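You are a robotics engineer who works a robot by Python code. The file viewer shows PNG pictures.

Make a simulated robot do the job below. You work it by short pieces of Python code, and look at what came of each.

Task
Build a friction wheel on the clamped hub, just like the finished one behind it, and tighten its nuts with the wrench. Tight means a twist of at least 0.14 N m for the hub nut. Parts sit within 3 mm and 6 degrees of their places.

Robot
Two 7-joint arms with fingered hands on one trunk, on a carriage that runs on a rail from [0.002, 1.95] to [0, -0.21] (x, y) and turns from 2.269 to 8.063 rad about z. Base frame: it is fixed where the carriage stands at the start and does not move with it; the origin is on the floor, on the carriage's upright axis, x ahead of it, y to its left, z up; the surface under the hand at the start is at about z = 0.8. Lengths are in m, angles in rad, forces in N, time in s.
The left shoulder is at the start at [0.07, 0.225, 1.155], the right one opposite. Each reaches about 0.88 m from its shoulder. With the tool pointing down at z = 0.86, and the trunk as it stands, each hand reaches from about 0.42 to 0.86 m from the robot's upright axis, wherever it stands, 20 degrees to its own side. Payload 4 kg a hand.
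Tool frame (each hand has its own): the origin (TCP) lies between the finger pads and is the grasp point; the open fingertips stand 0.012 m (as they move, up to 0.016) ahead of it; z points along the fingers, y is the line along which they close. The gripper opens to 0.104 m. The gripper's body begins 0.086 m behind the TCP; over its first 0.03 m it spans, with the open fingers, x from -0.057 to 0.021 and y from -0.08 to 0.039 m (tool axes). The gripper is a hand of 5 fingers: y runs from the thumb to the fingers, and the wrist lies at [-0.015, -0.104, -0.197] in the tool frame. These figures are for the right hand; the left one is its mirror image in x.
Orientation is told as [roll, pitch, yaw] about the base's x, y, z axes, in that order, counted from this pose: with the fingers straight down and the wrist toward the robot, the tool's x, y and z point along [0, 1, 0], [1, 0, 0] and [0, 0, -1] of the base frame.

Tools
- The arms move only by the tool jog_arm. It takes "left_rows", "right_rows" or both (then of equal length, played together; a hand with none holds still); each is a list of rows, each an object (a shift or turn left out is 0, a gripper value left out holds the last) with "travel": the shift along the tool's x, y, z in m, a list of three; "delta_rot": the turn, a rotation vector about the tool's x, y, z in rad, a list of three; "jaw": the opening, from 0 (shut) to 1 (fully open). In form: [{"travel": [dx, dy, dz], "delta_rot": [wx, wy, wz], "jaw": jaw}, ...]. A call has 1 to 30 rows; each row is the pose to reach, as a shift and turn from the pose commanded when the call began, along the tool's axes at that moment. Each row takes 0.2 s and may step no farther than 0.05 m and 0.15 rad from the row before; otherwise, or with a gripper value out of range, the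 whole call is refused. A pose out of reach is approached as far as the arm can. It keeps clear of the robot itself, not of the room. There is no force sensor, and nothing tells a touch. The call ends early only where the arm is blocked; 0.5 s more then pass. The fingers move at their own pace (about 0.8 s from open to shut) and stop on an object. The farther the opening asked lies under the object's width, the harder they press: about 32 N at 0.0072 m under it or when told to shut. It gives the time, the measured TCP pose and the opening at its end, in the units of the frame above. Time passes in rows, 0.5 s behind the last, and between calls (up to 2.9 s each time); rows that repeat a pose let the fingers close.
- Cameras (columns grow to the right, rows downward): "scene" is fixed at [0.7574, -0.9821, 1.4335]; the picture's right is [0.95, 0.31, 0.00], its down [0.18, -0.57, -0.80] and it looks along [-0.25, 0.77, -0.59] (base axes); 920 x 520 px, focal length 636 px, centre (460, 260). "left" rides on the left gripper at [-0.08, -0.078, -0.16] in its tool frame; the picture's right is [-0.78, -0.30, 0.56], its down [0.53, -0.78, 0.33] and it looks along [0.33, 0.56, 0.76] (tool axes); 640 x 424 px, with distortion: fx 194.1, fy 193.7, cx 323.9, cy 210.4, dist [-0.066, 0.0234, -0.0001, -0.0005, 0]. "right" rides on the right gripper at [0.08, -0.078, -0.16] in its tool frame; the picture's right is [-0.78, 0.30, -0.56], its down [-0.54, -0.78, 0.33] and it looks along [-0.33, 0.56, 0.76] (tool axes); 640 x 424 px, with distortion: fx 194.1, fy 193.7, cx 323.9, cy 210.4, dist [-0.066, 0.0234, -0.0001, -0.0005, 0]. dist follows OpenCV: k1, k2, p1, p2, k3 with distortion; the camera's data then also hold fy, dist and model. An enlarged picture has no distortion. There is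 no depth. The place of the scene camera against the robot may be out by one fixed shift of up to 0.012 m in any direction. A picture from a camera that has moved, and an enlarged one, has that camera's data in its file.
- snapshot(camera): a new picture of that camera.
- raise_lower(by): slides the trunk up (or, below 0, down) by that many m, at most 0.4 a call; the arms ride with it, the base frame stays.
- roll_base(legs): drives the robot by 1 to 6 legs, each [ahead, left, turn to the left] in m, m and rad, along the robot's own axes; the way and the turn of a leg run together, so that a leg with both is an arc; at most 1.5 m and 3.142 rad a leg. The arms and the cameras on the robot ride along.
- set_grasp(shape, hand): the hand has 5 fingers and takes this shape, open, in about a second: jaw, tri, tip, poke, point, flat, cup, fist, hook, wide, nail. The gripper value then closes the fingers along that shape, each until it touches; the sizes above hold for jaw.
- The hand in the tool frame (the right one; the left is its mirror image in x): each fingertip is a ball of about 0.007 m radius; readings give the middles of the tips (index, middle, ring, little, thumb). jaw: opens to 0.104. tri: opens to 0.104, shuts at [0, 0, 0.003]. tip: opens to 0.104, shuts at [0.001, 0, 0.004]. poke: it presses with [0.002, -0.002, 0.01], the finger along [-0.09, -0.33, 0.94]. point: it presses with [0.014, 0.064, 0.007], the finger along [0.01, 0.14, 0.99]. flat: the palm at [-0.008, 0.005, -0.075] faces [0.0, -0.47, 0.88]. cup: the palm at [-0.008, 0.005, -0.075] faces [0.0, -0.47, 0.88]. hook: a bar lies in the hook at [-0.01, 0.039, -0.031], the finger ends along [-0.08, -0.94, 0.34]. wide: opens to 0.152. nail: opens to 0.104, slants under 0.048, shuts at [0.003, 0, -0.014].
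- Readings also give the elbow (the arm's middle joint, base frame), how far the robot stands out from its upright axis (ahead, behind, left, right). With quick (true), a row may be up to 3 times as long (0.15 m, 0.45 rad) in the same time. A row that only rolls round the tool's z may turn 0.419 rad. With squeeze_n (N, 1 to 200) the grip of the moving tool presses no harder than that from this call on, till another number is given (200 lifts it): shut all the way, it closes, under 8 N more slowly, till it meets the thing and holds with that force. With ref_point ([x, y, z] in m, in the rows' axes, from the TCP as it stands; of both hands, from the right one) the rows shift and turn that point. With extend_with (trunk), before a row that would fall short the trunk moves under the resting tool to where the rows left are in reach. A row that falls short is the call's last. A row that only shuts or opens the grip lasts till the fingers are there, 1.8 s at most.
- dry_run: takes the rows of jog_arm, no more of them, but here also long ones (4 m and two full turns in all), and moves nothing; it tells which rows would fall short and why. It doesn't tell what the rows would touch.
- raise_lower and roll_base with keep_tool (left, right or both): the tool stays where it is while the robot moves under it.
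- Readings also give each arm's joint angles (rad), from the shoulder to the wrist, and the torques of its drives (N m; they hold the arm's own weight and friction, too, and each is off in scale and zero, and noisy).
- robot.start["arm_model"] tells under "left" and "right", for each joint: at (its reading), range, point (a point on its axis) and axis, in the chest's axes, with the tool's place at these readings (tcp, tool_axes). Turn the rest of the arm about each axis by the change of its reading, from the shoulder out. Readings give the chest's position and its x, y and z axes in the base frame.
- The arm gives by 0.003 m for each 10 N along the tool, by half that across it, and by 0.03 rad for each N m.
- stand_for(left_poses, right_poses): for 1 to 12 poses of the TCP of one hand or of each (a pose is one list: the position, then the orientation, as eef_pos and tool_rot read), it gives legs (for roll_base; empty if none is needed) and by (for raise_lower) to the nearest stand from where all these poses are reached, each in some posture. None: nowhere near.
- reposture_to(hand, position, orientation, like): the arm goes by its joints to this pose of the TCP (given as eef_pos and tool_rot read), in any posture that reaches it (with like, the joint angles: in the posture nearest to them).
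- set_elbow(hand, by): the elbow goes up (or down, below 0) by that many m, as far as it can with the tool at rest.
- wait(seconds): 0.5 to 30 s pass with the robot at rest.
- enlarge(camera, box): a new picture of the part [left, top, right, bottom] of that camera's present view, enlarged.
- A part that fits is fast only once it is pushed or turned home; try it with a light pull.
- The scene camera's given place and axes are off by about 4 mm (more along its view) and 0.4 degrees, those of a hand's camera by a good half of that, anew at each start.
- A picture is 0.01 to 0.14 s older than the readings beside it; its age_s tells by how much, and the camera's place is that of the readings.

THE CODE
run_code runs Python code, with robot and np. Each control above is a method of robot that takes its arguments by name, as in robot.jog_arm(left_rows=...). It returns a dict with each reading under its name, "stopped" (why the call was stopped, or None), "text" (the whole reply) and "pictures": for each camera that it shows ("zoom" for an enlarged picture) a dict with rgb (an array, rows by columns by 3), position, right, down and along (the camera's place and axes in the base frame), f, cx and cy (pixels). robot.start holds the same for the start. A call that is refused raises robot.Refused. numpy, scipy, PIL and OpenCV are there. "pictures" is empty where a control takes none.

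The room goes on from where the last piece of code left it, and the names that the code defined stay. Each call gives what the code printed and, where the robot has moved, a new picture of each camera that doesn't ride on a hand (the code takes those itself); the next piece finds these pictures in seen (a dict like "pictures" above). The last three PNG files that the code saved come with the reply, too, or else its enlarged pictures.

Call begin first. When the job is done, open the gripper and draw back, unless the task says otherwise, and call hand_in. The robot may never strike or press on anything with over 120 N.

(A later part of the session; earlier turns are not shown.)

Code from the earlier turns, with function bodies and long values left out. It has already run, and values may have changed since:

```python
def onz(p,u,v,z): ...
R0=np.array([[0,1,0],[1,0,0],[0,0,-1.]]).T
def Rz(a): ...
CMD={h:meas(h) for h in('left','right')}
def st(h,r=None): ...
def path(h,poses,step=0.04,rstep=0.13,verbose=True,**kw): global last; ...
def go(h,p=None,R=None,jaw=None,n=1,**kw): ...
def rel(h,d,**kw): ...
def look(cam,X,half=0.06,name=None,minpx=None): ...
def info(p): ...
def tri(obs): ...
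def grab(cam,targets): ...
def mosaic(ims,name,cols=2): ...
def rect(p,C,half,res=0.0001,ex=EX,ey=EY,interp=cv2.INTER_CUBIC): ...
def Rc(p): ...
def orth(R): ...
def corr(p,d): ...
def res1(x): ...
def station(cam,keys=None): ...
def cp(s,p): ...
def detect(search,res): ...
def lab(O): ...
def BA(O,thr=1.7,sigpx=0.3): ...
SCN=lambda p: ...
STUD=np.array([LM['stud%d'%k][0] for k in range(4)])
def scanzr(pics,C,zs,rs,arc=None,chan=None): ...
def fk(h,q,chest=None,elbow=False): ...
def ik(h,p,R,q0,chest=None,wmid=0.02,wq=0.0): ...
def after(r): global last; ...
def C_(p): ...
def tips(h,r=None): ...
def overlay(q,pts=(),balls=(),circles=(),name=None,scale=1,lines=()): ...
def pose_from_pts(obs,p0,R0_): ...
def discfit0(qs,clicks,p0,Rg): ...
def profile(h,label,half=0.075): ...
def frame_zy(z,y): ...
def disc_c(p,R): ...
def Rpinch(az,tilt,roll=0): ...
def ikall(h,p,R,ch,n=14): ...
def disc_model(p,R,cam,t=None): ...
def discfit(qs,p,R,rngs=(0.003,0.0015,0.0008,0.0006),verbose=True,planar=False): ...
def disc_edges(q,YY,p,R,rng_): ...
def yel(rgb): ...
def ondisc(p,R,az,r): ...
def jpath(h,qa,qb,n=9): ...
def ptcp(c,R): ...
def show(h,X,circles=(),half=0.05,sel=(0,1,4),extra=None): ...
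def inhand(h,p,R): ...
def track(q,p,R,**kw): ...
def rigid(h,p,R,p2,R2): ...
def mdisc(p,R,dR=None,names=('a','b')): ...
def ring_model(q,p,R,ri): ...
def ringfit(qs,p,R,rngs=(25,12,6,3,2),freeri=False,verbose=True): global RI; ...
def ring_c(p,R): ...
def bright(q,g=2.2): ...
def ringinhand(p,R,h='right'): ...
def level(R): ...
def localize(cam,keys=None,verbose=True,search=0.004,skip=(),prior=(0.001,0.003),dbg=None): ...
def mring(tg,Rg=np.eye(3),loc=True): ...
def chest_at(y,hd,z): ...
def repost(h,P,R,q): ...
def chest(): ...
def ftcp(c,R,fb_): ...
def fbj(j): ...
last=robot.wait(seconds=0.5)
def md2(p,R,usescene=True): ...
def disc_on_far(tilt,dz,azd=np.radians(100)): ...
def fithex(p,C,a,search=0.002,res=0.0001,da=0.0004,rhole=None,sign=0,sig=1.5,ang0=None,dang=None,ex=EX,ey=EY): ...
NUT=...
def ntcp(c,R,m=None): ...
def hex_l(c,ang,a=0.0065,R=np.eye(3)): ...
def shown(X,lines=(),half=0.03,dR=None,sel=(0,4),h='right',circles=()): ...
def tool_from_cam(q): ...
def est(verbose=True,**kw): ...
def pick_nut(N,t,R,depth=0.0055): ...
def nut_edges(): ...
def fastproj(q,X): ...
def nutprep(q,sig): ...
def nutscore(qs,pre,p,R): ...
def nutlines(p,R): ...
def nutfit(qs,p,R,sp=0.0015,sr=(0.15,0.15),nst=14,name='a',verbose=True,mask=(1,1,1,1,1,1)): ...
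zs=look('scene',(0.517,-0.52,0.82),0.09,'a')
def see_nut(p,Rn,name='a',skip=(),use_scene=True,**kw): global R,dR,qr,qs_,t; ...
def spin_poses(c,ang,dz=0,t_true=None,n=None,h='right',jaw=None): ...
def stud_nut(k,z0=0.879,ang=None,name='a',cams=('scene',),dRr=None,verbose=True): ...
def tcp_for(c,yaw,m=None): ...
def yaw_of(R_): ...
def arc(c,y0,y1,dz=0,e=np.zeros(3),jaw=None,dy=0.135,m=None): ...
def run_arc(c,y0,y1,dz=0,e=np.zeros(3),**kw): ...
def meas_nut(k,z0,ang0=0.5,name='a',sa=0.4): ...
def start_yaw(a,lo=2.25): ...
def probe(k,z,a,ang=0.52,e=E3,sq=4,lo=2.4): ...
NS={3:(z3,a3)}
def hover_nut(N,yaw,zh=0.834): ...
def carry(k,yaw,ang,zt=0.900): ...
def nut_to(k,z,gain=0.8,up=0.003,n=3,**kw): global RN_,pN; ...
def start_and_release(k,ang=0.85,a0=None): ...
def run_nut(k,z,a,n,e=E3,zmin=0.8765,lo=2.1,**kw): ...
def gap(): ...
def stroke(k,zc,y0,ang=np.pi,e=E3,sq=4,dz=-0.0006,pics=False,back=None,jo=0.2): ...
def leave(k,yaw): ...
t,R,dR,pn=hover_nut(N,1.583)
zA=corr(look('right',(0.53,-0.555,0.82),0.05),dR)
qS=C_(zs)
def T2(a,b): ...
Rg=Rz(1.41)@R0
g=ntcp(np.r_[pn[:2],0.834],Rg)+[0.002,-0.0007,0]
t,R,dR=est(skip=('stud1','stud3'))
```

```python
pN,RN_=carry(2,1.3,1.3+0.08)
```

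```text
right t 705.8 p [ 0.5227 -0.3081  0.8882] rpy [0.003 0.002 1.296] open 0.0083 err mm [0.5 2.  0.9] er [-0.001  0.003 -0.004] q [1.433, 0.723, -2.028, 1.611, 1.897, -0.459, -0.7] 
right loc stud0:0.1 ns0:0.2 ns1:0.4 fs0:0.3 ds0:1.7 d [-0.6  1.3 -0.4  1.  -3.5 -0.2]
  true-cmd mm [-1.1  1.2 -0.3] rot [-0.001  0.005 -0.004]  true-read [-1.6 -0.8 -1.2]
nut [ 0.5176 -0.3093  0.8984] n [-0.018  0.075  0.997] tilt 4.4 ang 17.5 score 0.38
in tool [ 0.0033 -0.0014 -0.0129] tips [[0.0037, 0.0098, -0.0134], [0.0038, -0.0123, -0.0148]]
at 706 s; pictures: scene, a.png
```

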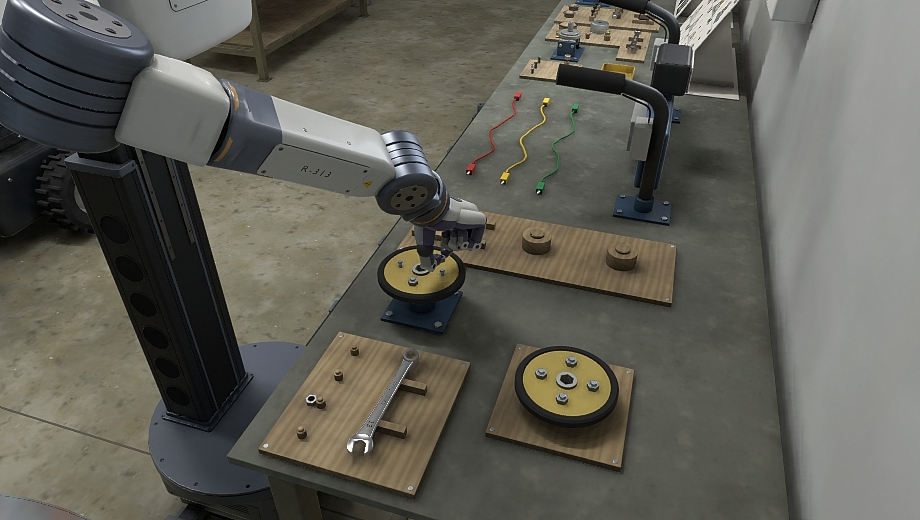

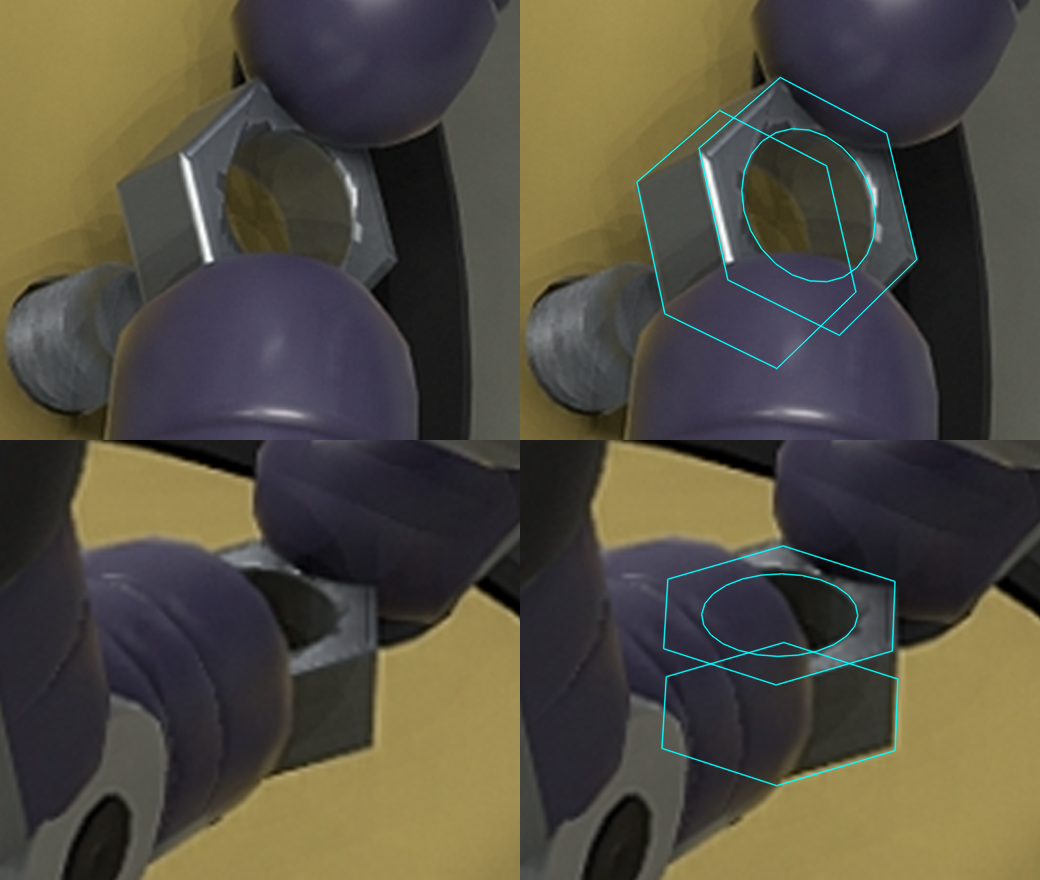

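```python
nut_to(2,0.8868,gain=0.7)
```

```text
right t 707.2 p [ 0.5256 -0.3101  0.8765] rpy [ 0.028 -0.05   1.299] open 0.0084 err mm [0.8 1.3 0.8] er [ 0.003  0.001 -0.   ] q [1.333, 0.745, -1.932, 1.557, 1.995, -0.482, -0.857] 
right loc stud0:0.1 ns0:0.2 ns1:0.3 fs0:0.2 ds0:2.3 d [ 1.2  0.3 -0.9  0.2 -3.2 -0.4]
  true-cmd mm [0.  0.8 0.7] rot [ 0.003  0.    -0.003]  true-read [-0.8 -0.6 -0.1]
nut [ 0.5205 -0.3123  0.888 ] n [ 0.015 -0.047  0.999] tilt 2.9 ang 14.9 score 0.42
in tool [ 0.0041 -0.0021 -0.0131] tips [[0.0037, 0.0098, -0.0134], [0.0035, -0.0131, -0.0154]]
off mm [ 0.2 -1.   1.2]
at 707 s; pictures: scene, a.png
```

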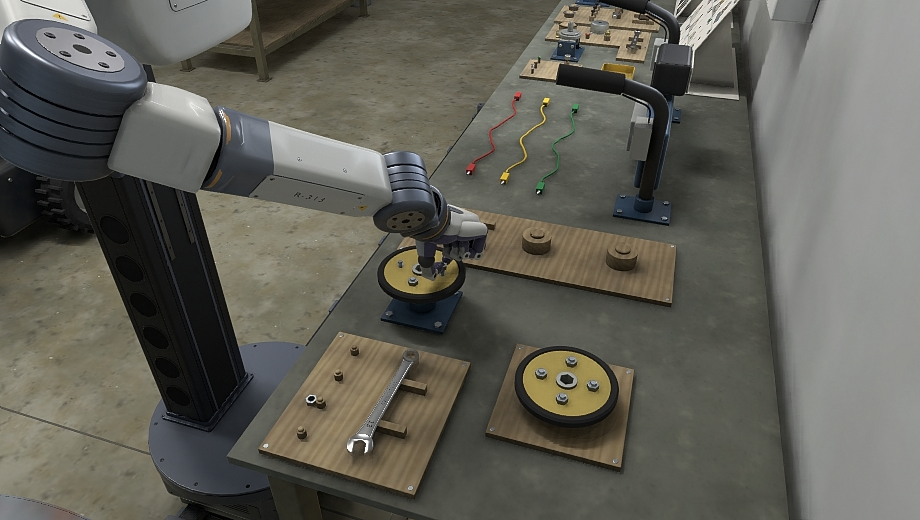

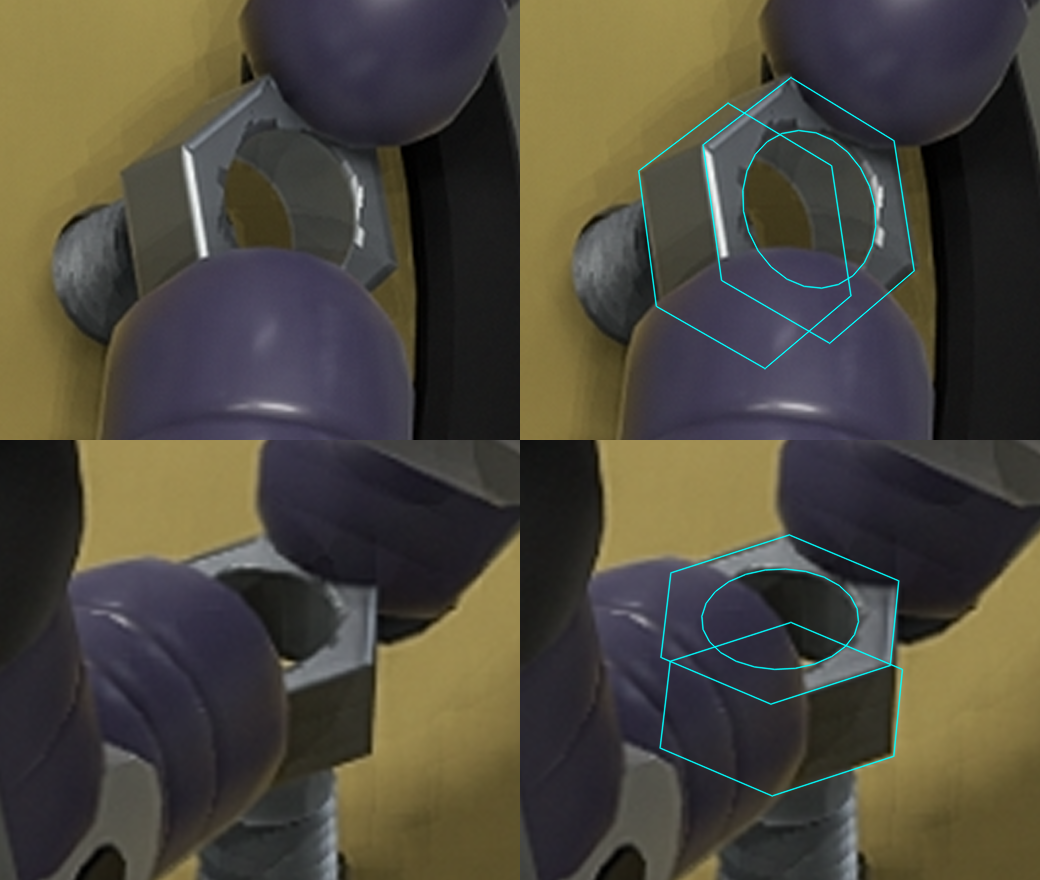

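```python
nut_to(2,0.8862,gain=0.7)
```

```text
right t 708.6 p [ 0.5259 -0.3103  0.8742] rpy [ 0.009 -0.021  1.296] open 0.0084 err mm [1.2 0.6 0.3] er [ 0.003  0.001 -0.004] q [1.368, 0.726, -1.977, 1.567, 1.936, -0.461, -0.782] 
right loc stud0:0.1 ns0:0.2 ns1:0.3 fs0:0.3 ds0:2.3 d [-1.5  0.1 -0.1 -0.6 -2.6  0.4]
  true-cmd mm [-0.2  1.1  0. ] rot [ 0.003  0.001 -0.004]  true-read [-1.3  0.5 -0.3]
nut [ 0.5202 -0.3108  0.8855] n [-0.008 -0.01   1.   ] tilt 0.7 ang 14.7 score 0.40
in tool [ 0.0041 -0.0019 -0.013 ] tips [[0.0037, 0.0098, -0.0134], [0.0035, -0.0131, -0.0154]]
off mm [-0.1  0.5 -0.7]
at 709 s; pictures: scene, a.png
```

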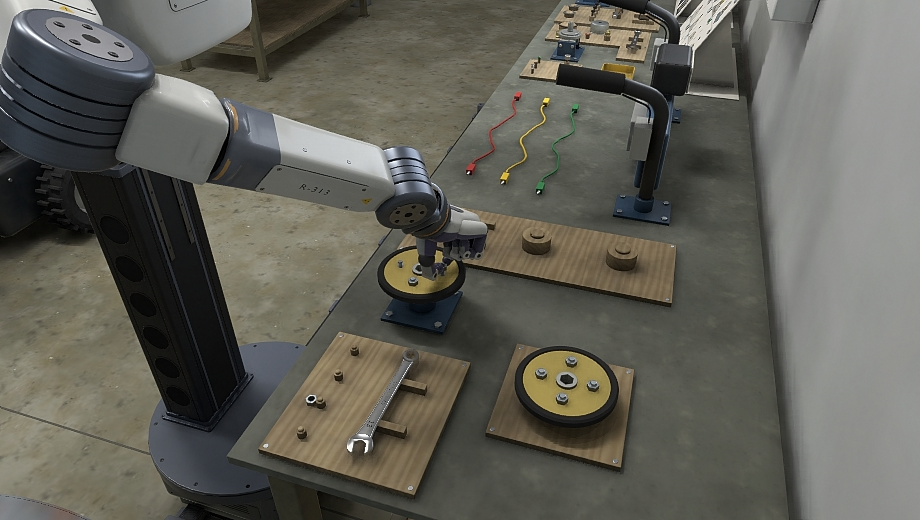

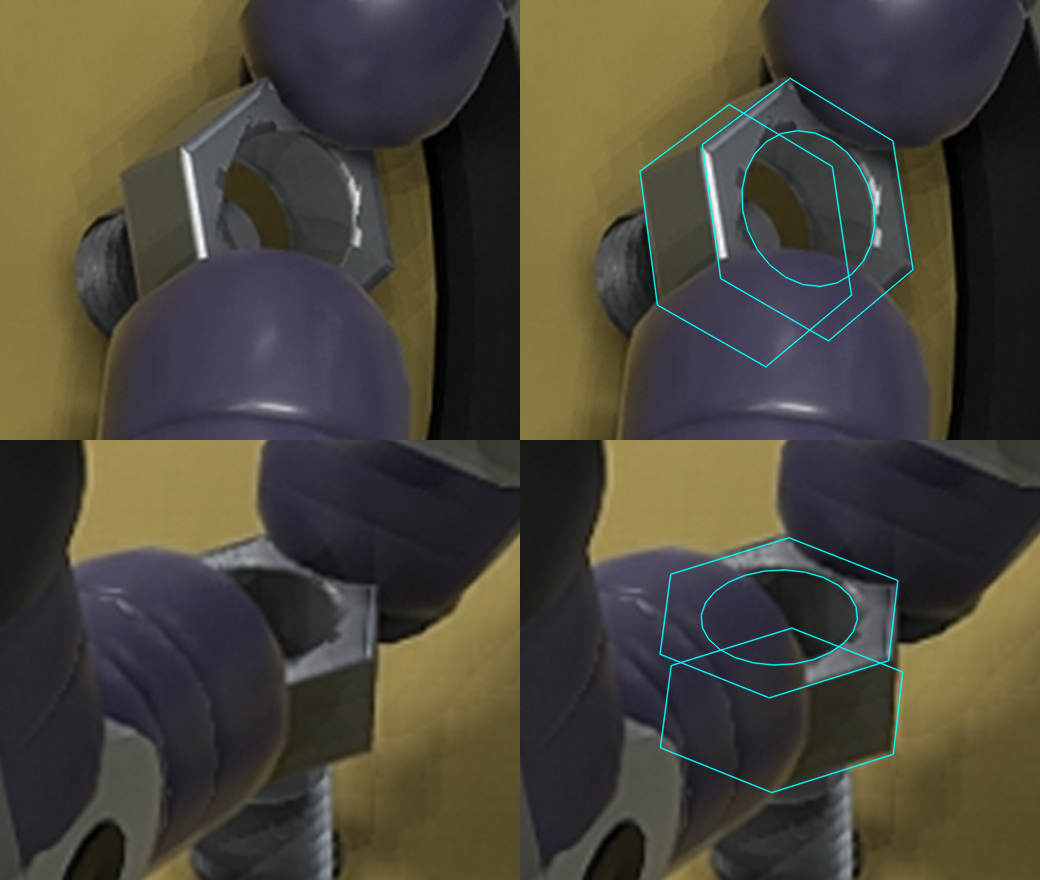

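```python
nut_to(2,0.8812,gain=0,n=5)
```

```text
right t 710.3 p [ 0.525  -0.3099  0.8719] rpy [ 0.004 -0.024  1.294] open 0.0087 err mm [0.1 1.5 2.2] er [ 0.005 -0.004 -0.006] q [1.358, 0.726, -1.972, 1.56, 1.937, -0.459, -0.791] 
right loc stud0:0.1 ns0:0.2 ns1:0.2 fs0:0.4 ds0:1.7 d [ 0.  -0.3  0.1  0.5 -0.2  1.7]
  true-cmd mm [0.5 0.9 1.8] rot [ 0.003 -0.001 -0.004]  true-read [ 0.4 -0.6 -0.5]
nut [ 0.5203 -0.3113  0.8812] n [-0.006 -0.013  1.   ] tilt 0.8 ang 11.6 score 0.37
in tool [ 0.0047 -0.0019 -0.0113] tips [[0.0037, 0.0098, -0.0134], [0.0035, -0.0131, -0.0154]]
off mm [-0.  0. -0.]
at 710 s; pictures: scene, a.png
```

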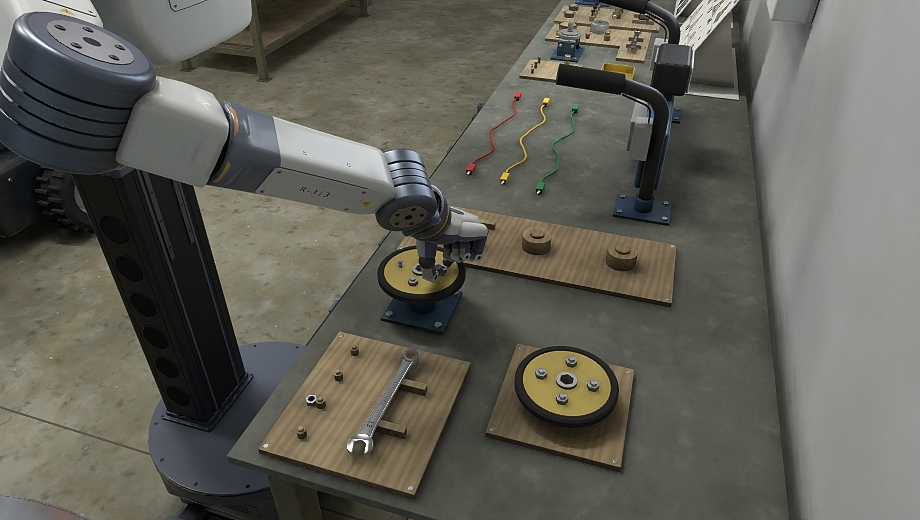

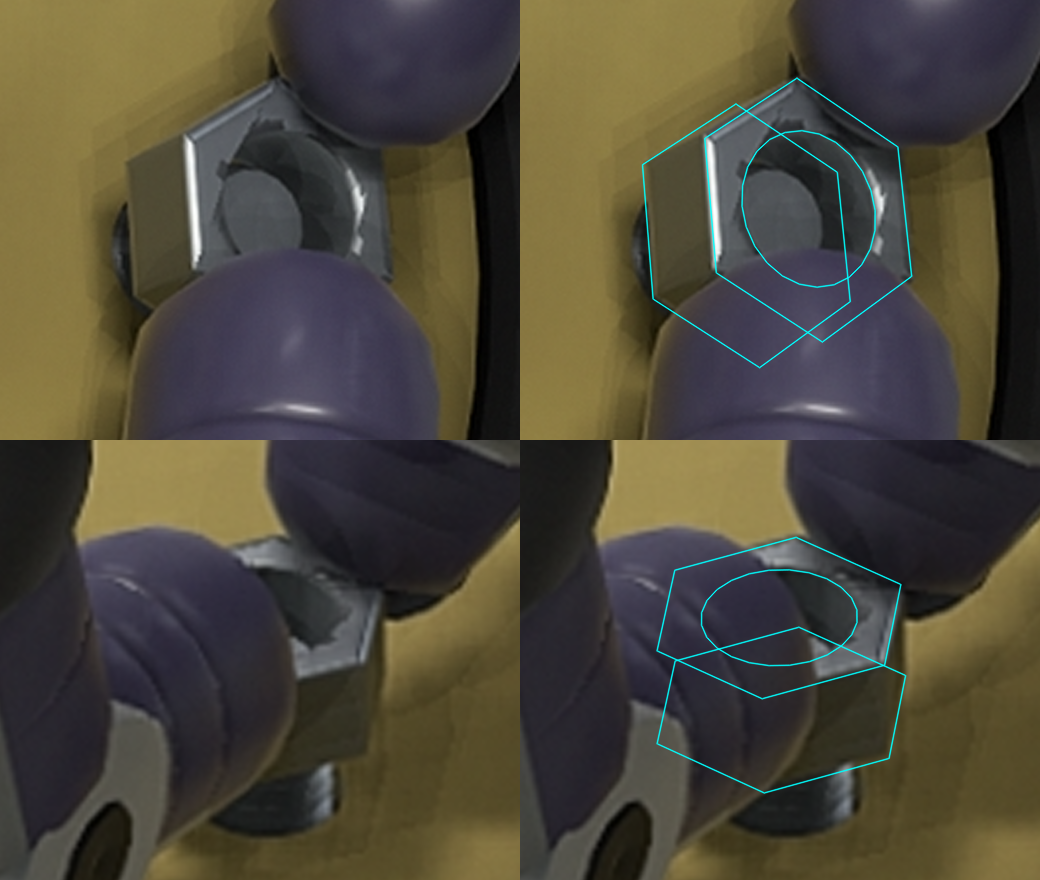

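```python
def start_and_release(k,ang=0.85,elbow=0):
    path('right',spin_poses(STUD[k],-ang,-0.0002))
    go('right',jaw=0.22,n=1,verbose=False)
    rel('right',[0,0,0.05],n=5,verbose=False)
    y=yaw_of(CMD['right'][1])
    after(robot.set_grasp(shape='tip',hand='right'))
    if elbow: after(robot.set_elbow(hand='right',by=elbow));st('right');print(last['right_elbow'])
    c=np.r_[STUD[k][:2],0.925];p,R_=tcp_for(c,y);go('right',p,R_,jaw=0.2,n=2,verbose=False)
    ym=(y+2.64)/2
    path('right',arc(c,y,ym,-0.014),rstep=0.145);path('right',arc(c-[0,0,0.014],ym,2.64,-0.014),rstep=0.145)
    t,R,dR=est(skip=tuple('stud%d'%j for j in list(NS)+[k]))
    a=(np.arctan2(RN_[1,0],RN_[0,0])-ang)
    return meas_nut(k,0.8812,a)
print(last['right_elbow'])
z2,a2=start_and_release(2,0.1,elbow=-0.1)
```

```text
[0.3311, -0.6268, 1.2327]
right t 710.9 p [ 0.5248 -0.3102  0.8718] rpy [ 0.009 -0.022  1.196] open 0.0088 err mm [-0.1  1.7  2.3] er [ 0.004  0.001 -0.004] q [1.41, 0.723, -2.058, 1.6, 1.836, -0.365, -0.583] 
right t 716.2 p [ 0.5258 -0.3114  0.9182] rpy [ 0.008 -0.02   1.195] open 0.0965 err mm [0. 0. 0.] er [0. 0. 0.] q [1.058, 0.819, -1.426, 1.689, 1.484, -0.763, -0.452] 
[0.2846, -0.6471, 1.1786]
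right t 718.7 p [ 0.5224 -0.3096  0.9165] rpy [ 0.005 -0.003  1.921] open 0.0198 err mm [1.6 1.6 1. ] er [0.001 0.006 0.001] q [1.084, 0.642, -1.36, 1.384, 1.848, -1.216, -1.351] 
right t 720.2 p [ 0.5217 -0.3101  0.9033] rpy [-0.002 -0.002  2.646] open 0.0196 err mm [1.1 0.8 1.8] er [0.003 0.001 0.006] q [1.161, 0.408, -1.442, 1.077, 1.85, -1.63, -2.009] 
right loc stud0:0.4 ns0:0.4 ns1:0.6 fs0:0.3 d [-0.3 -0.5 -1.1 -1.4 -0.7  3.2]
  true-cmd mm [-0.9  0.1  1.1] rot [0.002 0.002 0.003]  true-read [-2.1 -0.7 -0.7]
nut [ 0.5203 -0.3113  0.8815] n [0. 0. 1.] tilt 0.0 ang 7.3 score 0.41
at 720 s; pictures: scene, a.png
```

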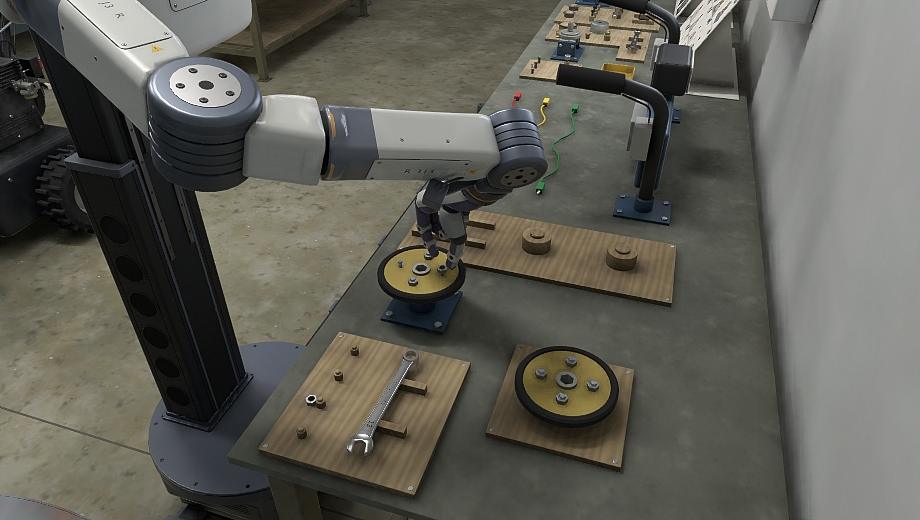

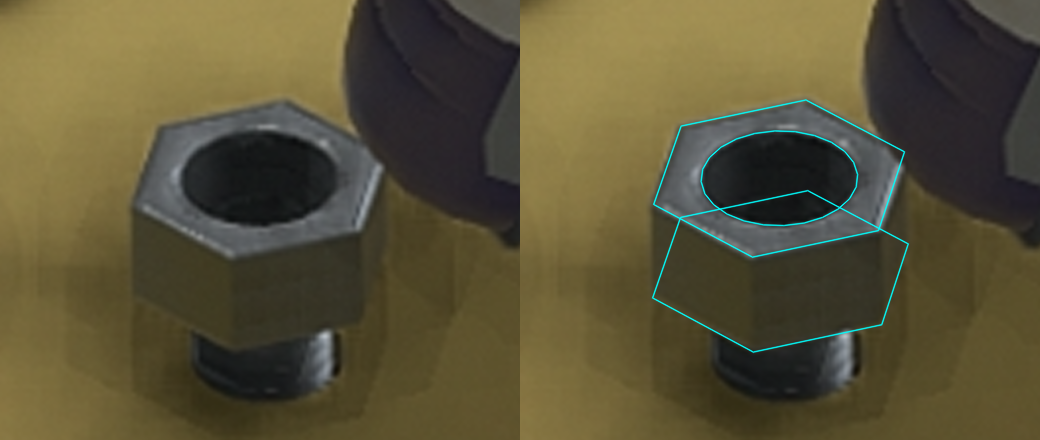

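```python
E2=np.array([0.0003,-0.0003,-0.0003])
z2,a2=run_nut(2,z2,a2,6,e=E2)
```

```text
gap 0.0232 -> 0.0225 up 0.0 err [-1.3  0.   1.5] [-0.1  0.3  2.4]
nut [ 0.5203 -0.3113  0.8809] n [0. 0. 1.] tilt 0.0 ang 20.8 score 0.34
  stroke 0 ang 3.02 dz -0.59 slip deg 6.7
gap 0.0231 -> 0.0232 up 0.0 err [0.2 0.2 1.4] [-0.  -1.   1.1]
nut [ 0.5203 -0.3113  0.8803] n [0. 0. 1.] tilt 0.0 ang 24.2 score 0.32
  stroke 1 ang 3.14 dz -0.62 slip deg 3.3
gap 0.0238 -> 0.0232 up 0.0 err [-0.5 -0.9  2.3] [-0.  -0.8  2.1]
nut [ 0.5203 -0.3113  0.8796] n [0. 0. 1.] tilt 0.0 ang 26.7 score 0.33
  stroke 2 ang 3.14 dz -0.63 slip deg 2.6
gap 0.0248 -> 0.0168 up 0.0 err [ 0.4 -1.   1.4] [-0.6 -0.1 -0.3]
nut [ 0.5203 -0.3113  0.8791] n [0. 0. 1.] tilt 0.0 ang 37.8 score 0.33
  stroke 3 ang 3.14 dz -0.56 slip deg 11.1
gap 0.0241 -> 0.0190 up 0.0 err [-0.4  0.3  2.3] [-0.2 -0.8  1. ]
nut [ 0.5203 -0.3113  0.8785] n [0. 0. 1.] tilt 0.0 ang 50.7 score 0.32
  stroke 4 ang 3.14 dz -0.60 slip deg 12.9
gap 0.0237 -> 0.0177 up 0.0 err [ 0.4 -0.7  1.2] [-0.4  1.   1.9]
nut [ 0.5203 -0.3113  0.8779] n [0. 0. 1.] tilt 0.0 ang 5.2 score 0.35
  stroke 5 ang 3.14 dz -0.58 slip deg 14.5
at 816 s; pictures: scene, a.png
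```

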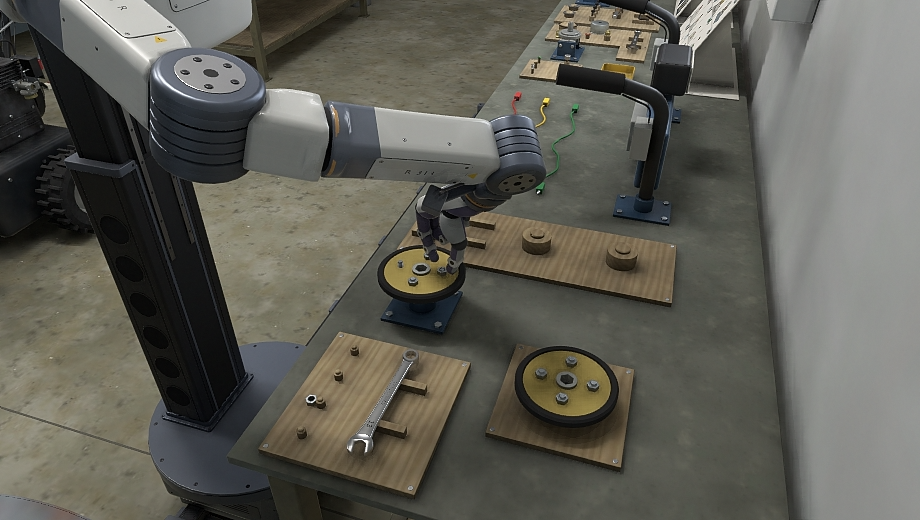

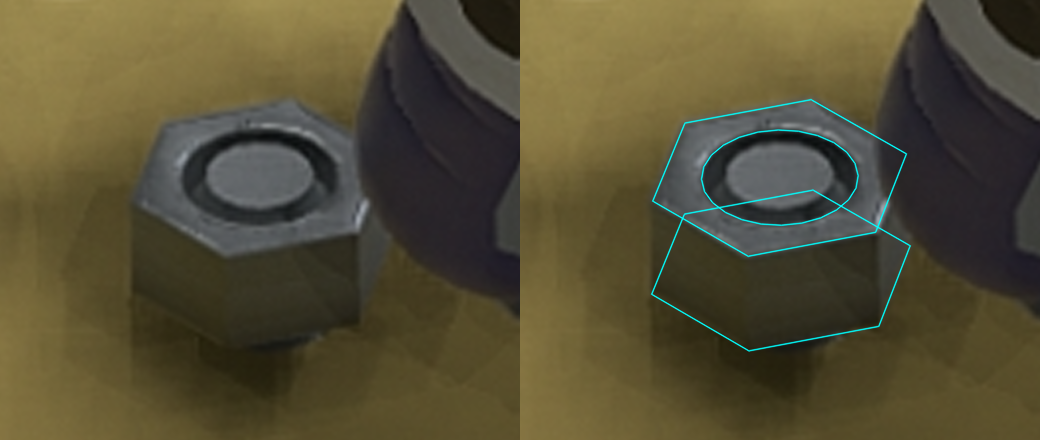

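```python
E2=np.array([0.0003,-0.0001,-0.0007])
z2,a2=run_nut(2,z2,a2,6,e=E2)
z2,a2=probe(2,z2,a2,e=E2)
```

```text
gap 0.0241 -> 0.0231 up 0.0 err [1.1 0.3 1.8] [0.8 0.7 1.5]
nut [ 0.5203 -0.3113  0.8773] n [0. 0. 1.] tilt 0.0 ang 17.1 score 0.31
  stroke 0 ang 2.98 dz -0.56 slip deg 2.9
gap 0.0241 -> 0.0136 up 0.0 err [ 0.  -0.   2.3] [-0.4 -0.3  3.2]
nut [ 0.5203 -0.3113  0.8767] n [0. 0. 1.] tilt 0.0 ang 33.3 score 0.27
  stroke 1 ang 3.14 dz -0.62 slip deg 16.3
gap 0.0196 -> 0.0105 up 0.0 err [-0.9 -0.1  1.1] [0.7 1.  4.8]
nut [ 0.5203 -0.3113  0.8761] n [0. 0. 1.] tilt 0.0 ang 42.1 score 0.26
  stroke 2 ang 3.14 dz -0.58 slip deg 8.8
gap 0.0232 -> 0.0124 up 0.0 err [-0.7  0.3  2. ] [-0.5  0.5  5.1]
nut [ 0.5203 -0.3113  0.8759] n [0. 0. 1.] tilt 0.0 ang 11.1 score 0.24
  stroke 3 ang 3.14 dz -0.23 slip deg 29.0
gap 0.0228 -> 0.0124 up 0.0 err [0.1 0.1 1.3] [1.8 1.  5.1]
nut [ 0.5203 -0.3113  0.8753] n [0. 0. 1.] tilt 0.0 ang 34.2 score 0.26
  stroke 4 ang 3.09 dz -0.61 slip deg 20.0
gap 0.0224 -> 0.0124 up 0.3 err [-1.1 -0.3  0.5] [-1.1  1.8  5.3]
nut [ 0.5203 -0.3113  0.8753] n [0. 0. 1.] tilt 0.0 ang 32.5 score 0.29
turned deg 1.7 of 29.8
at 903 s; pictures: scene, a.png
```

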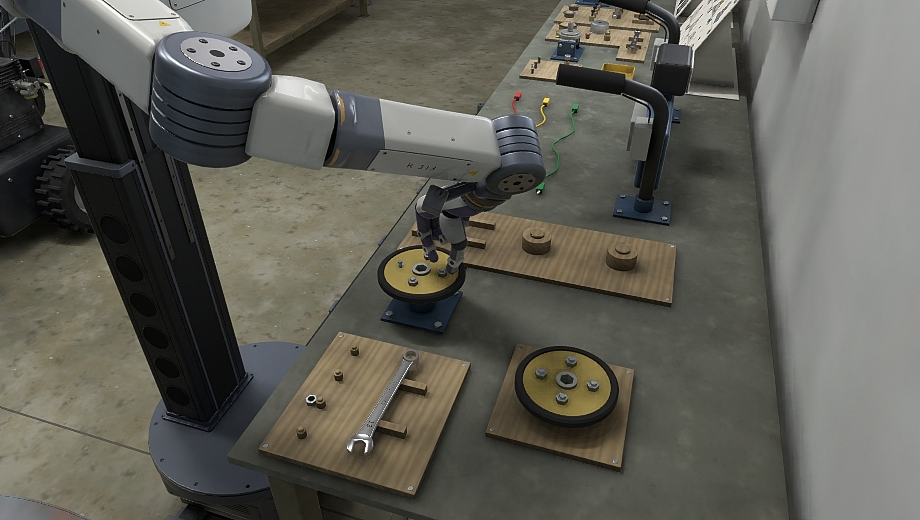

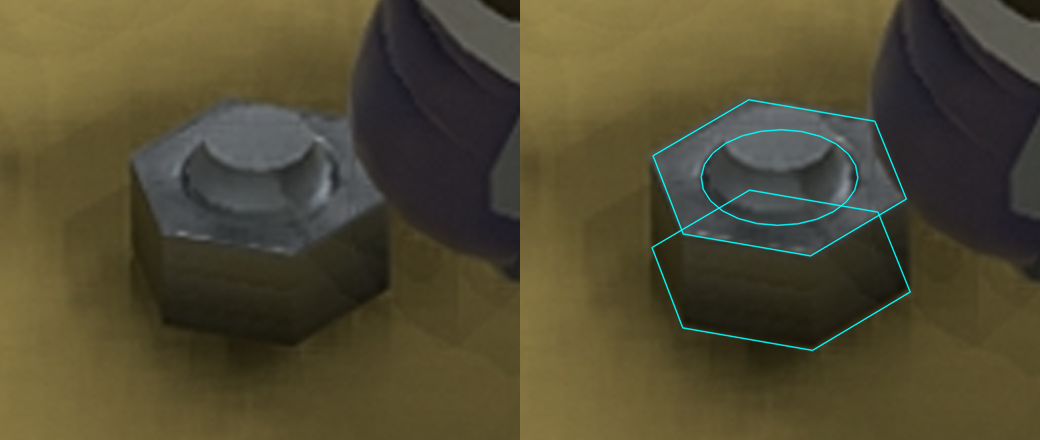

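```python
NS[2]=(z2,a2)
N=NUT[2][0]
y=yaw_of(CMD['right'][1])%(2*np.pi)
c=np.r_[STUD[2][:2],0.93];p,R_=tcp_for(c,y);go('right',p,R_,n=3,verbose=False)
path('right',arc(c,y,1.78),rstep=0.145,verbose=False)
p,R_=tcp_for(np.r_[N[:2],0.838],1.78)
path('right',[(p+[0,0,0.09],R_,0.19,5),(p+[0,0,0.02],R_,None,3),(p,R_,None,3)])
t,R,dR=est(skip=('stud1','stud2','stud3'))
T=t+np.array(last['right_fingertips'])@R.T
q=corr(look('right',N+[0,0,0.008],0.035),dR);q2=C_(look('scene',N+[0,0,0.01],0.04))
pn,Rn=nutfit([corr(look('right',N,0.02,minpx=30),dR)],N,Rz(1.78),sp=0.001,sr=(0.01,0.15),mask=(1,1,0,0,0,1),name=None,nst=6)
mosaic([overlay(q_,balls=[(T[0],0.007),(T[4],0.008)],lines=nutlines(pn,Rn)) for q_ in (q,q2)],'a',1)
print('tips mid - nut',np.round((T[[0,4]].mean(0)-pn)*1000,1))
for uv in [(3,385),(140,178),(280,0)]: print(onz(qS,*uv,0.808))
```

```text
right t 908.5 p [ 0.4238 -0.5334  0.844 ] rpy [0.    0.004 1.782] open 0.0192 err mm [-0.2  0.5  1.5] er [-0.004 -0.001  0.002] q [1.056, 1.154, -1.665, 1.482, 2.159, -1.014, -1.812] 
right loc stud0:0.3 ns0:0.2 ns2:0.4 ns3:1.4 d [-1.2  1.5  0.2  2.3  1.2  0.3]
  true-cmd mm [-1.   0.6  1.5] rot [0.002 0.003 0.003]  true-read [-0.8  0.1  0. ]
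nut [ 0.4235 -0.5342  0.8145] n [0. 0. 1.] tilt 0.0 ang 41.9 score 0.43
tips mid - nut [-0.7  0.3 24.9]
[ 0.3987 -0.6168  0.808 ]
[ 0.3969 -0.5228  0.808 ]
[ 0.4033 -0.4232  0.808 ]
at 909 s; pictures: scene, a.png
```

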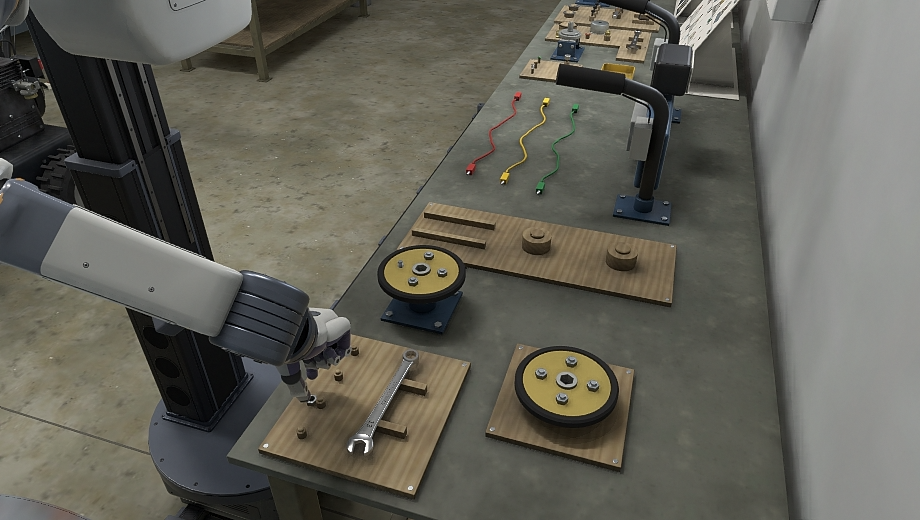

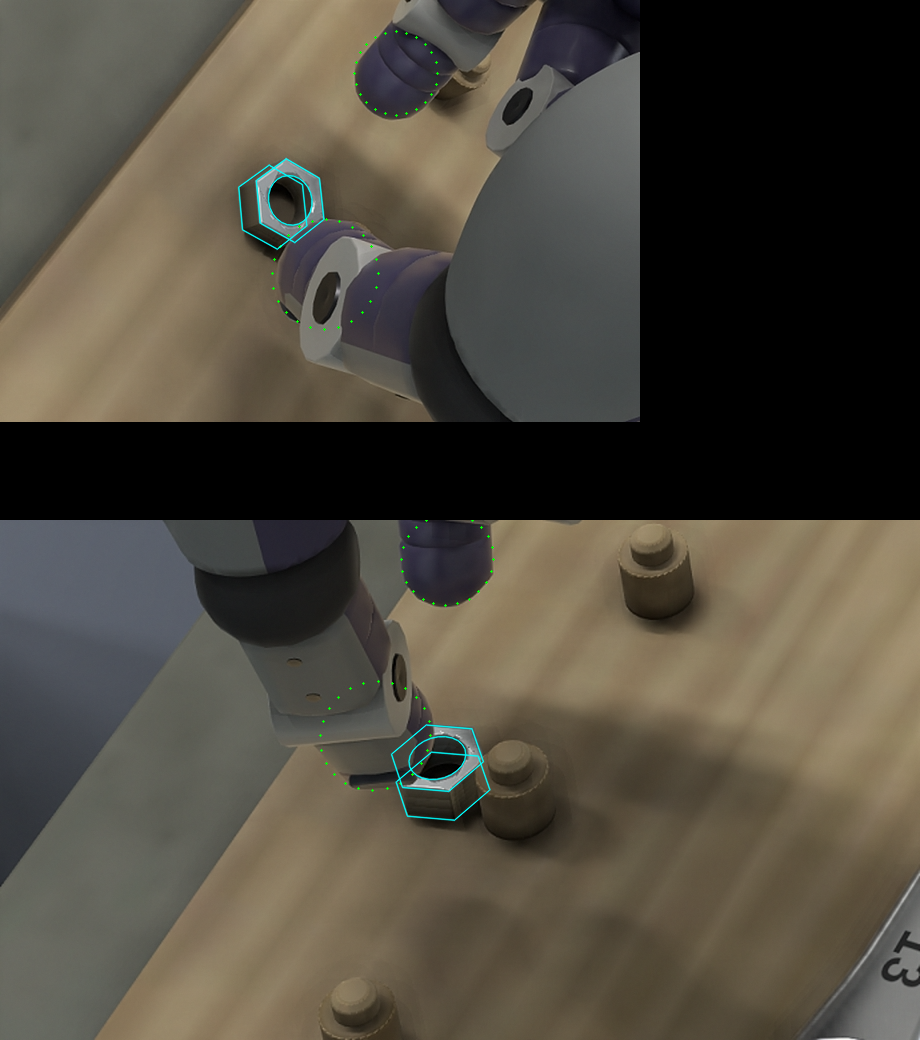

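```python
d=np.r_[pn[:2],0.8162]-T[[0,4]].mean(0);tc,Rc_=CMD['right'];g=tc+d
path('right',[(g+[0,0,0.01],Rc_,None,2),(g,Rc_,None,3),(g,Rc_,0.0,1)],squeeze_n=4)
print(gap())
t,R,dR=est(skip=('stud1','stud2','stud3'))
T=t+np.array(last['right_fingertips'])@R.T;print(T[[0,4]])
mosaic([look('right',N,0.025)['rgb'],look('scene',N,0.025,minpx=40)['rgb']],'a',1)
```

```text
right t 911.2 p [ 0.4245 -0.5325  0.8242] rpy [-0.001  0.001  1.783] open 0.0036 err mm [-0.2  1.7  4.9] er [-0.001 -0.001  0.003] q [1.012, 1.119, -1.656, 1.428, 2.169, -0.995, -1.854] 
0.013399999999999999
right loc stud0:0.5 ns0:0.1 ns2:0.6 ns3:0.5 d [-0.5 -0.3  1.1  4.3  0.  -0.5]
  true-cmd mm [-1.8  0.9  4. ] rot [0.001 0.    0.003]  true-read [-1.6 -0.8 -0.9]
[[ 0.42   -0.5285  0.8195]
 [ 0.424  -0.5414  0.8199]]
at 911 s; pictures: scene, a.png
```

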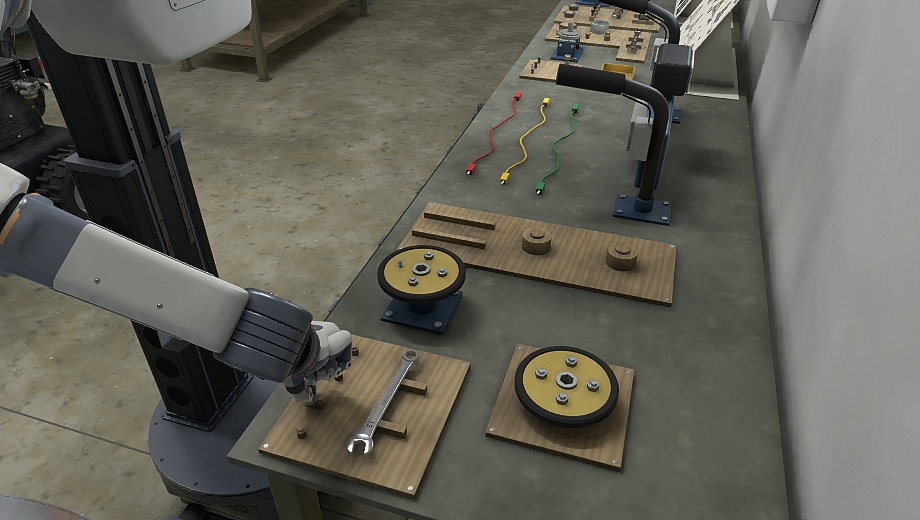

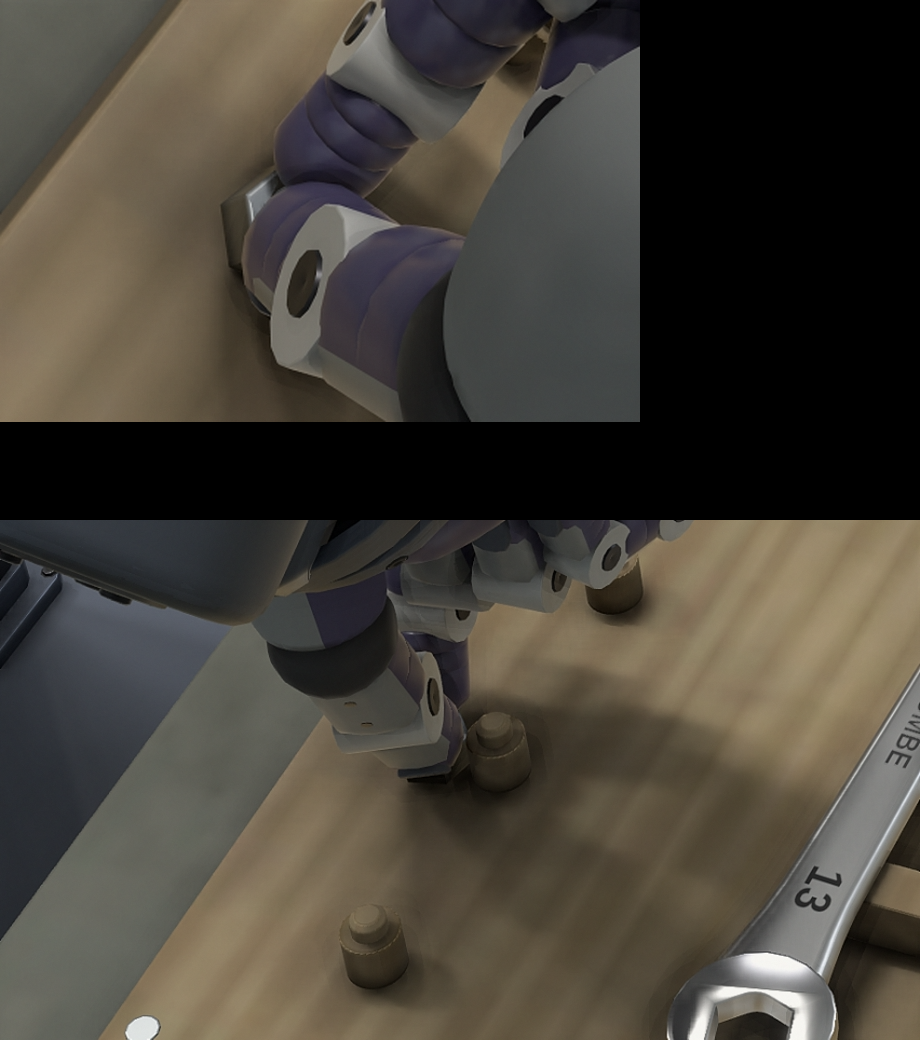

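```python
tc,Rc_=CMD['right']
path('right',[(tc+[0,0,0.001],Rc_,None,1),(tc+[-0.005,0.002,0.001],Rc_,None,3),(tc+[-0.006,0.012,0.001],Rc_,None,3)])
i0=look('right',N+[-0.006,0.012,0],0.025)['rgb']
path('right',[(tc+[-0.005,0.025,0.001],Rc_,None,4)])
i1=look('right',N+[-0.006,0.024,0],0.025)['rgb']
mosaic([i0,i1,look('scene',N+[-0.006,0.024,0],0.025,minpx=40)['rgb']],'a',2)
```

```text
right t 913.0 p [ 0.4183 -0.5223  0.8241] rpy [-0.001  0.003  1.781] open 0.0029 err mm [-0.4 -0.1  3.8] er [-0.003 -0.002  0.001] q [1.007, 1.126, -1.658, 1.473, 2.147, -0.967, -1.815] 
right t 914.1 p [ 0.4202 -0.5082  0.8233] rpy [-0.001  0.001  1.783] open 0.0029 err mm [0.5 1.  3. ] er [-0.001 -0.001  0.003] q [1.009, 1.11, -1.658, 1.494, 2.126, -0.949, -1.778]
at 914 s; pictures: scene, a.png
```

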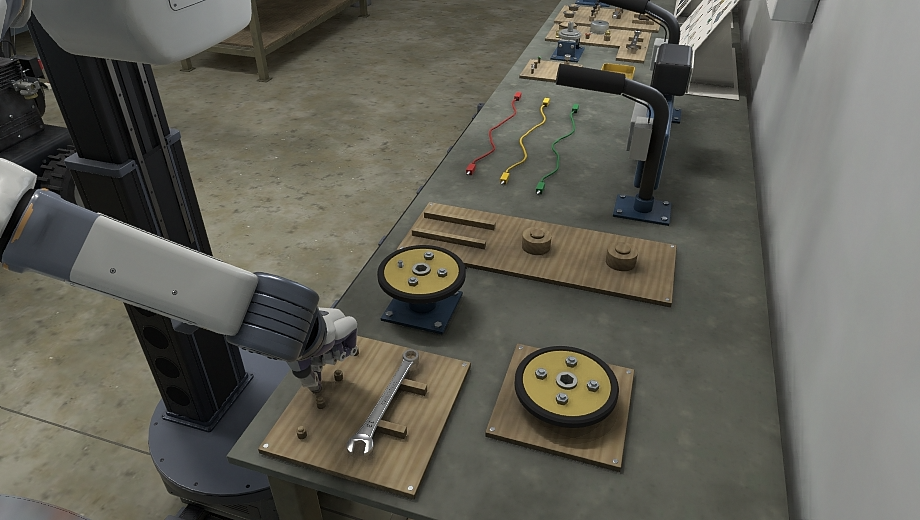

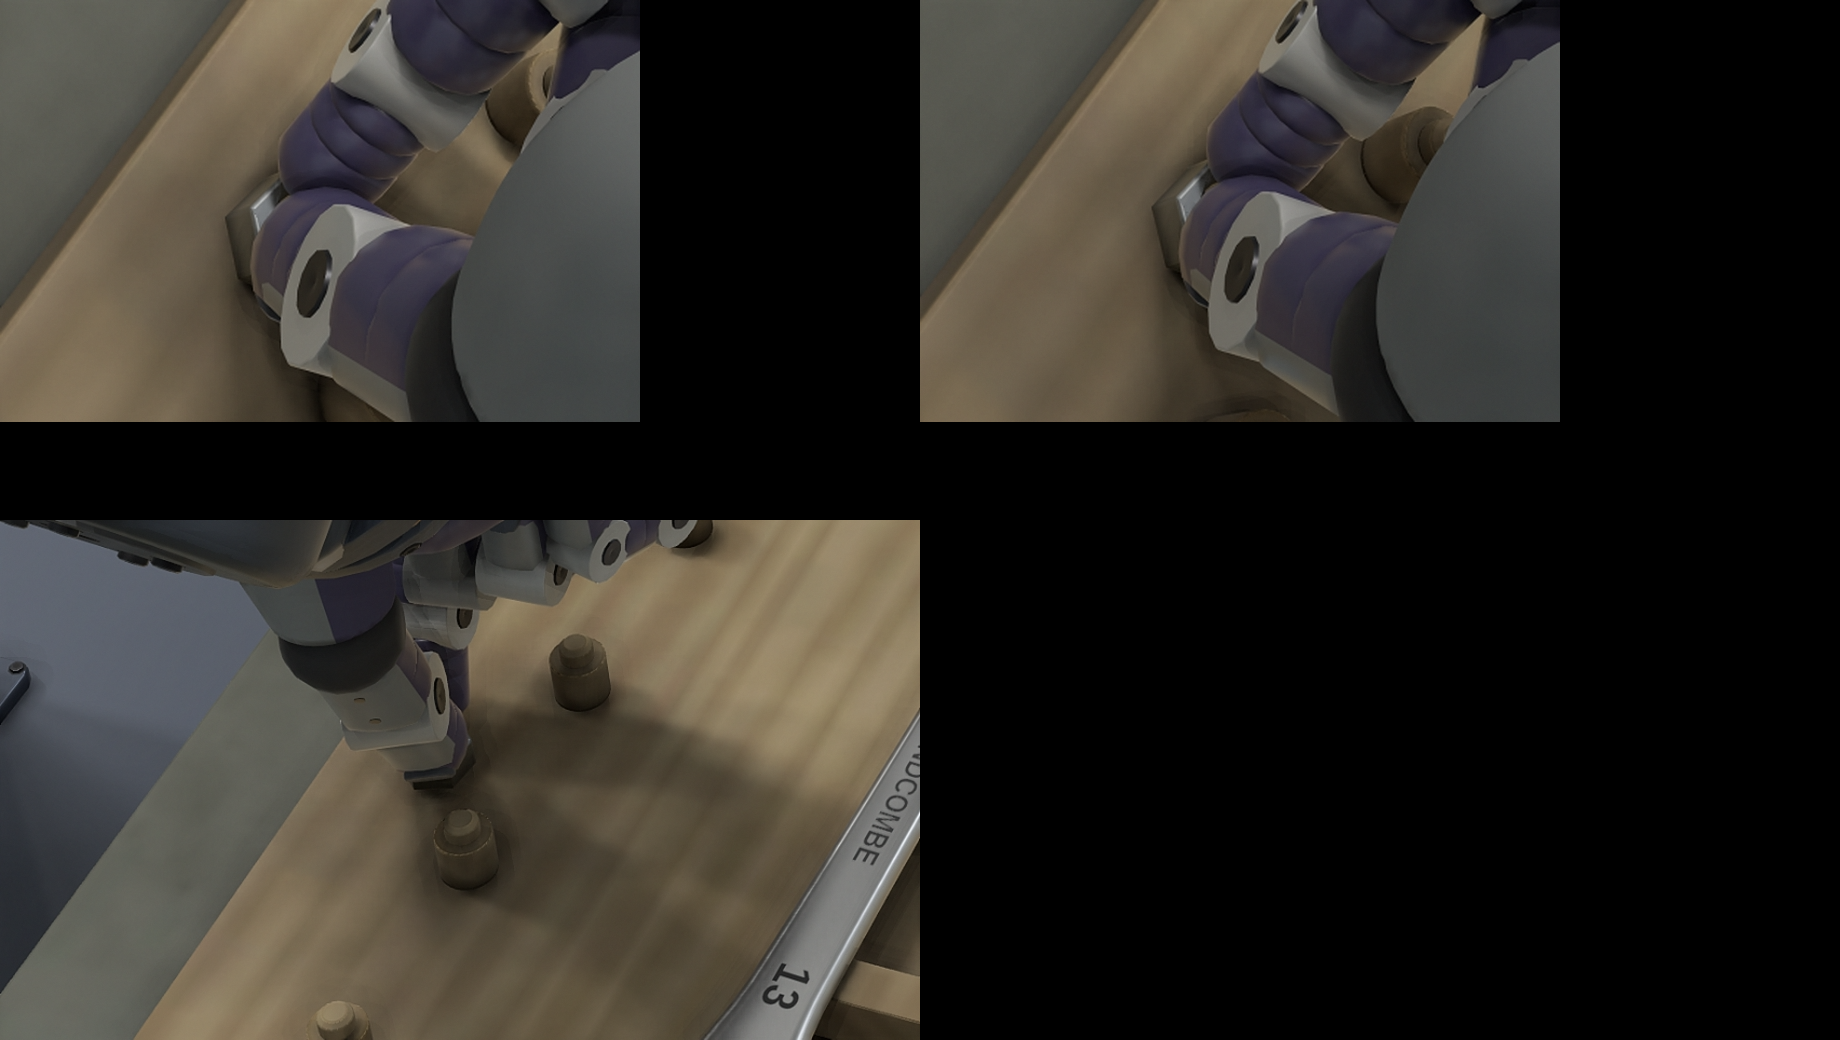

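```python
tc,Rc_=CMD['right']
path('right',[(tc+[0.004,0,0],Rz(0.28)@Rc_,None,4)])
rel('right',[0,0,0.012],n=5)
go('right',jaw=0.19,verbose=False)
rel('right',[0,0,0.02],n=2,verbose=False)
t,R,dR=est(skip=('stud1','stud2','stud3'))
N=np.array([0.4225,-0.5095,0.8145])
pn,Rn=nutfit([corr(look('right',N,0.02,minpx=30),dR)],N,Rz(0),sp=0.002,sr=(0.01,0.3),mask=(1,1,0,0,0,1),name='a',nst=8)
```

```text
right t 915.4 p [ 0.4219 -0.5093  0.825 ] rpy [ 0.001 -0.002  2.064] open 0.0029 err mm [-1.8 -0.1  4.7] er [0.001 0.002 0.004] q [1.058, 1.026, -1.686, 1.405, 2.101, -1.133, -1.972] 
right t 916.9 p [ 0.4237 -0.5105  0.8347] rpy [-0.001  0.     2.064] open 0.0 err mm [ 0.  -1.3  2.4] er [ 0.    -0.001  0.004] q [1.072, 1.042, -1.679, 1.431, 2.094, -1.143, -1.955] 
right loc stud0:0.2 ns3:0.2 fs3:0.2 d [ 0.1 -1.9 -0.4 -0.8  0.5 -1.3]
  true-cmd mm [-2.4 -0.3  1.8] rot [ 0.002 -0.001  0.002]  true-read [-1.6 -1.3  0.2]
nut [ 0.4217 -0.513   0.8145] n [0. 0. 1.] tilt 0.0 ang 55.4 score 0.45
at 919 s; pictures: scene, a.png
```

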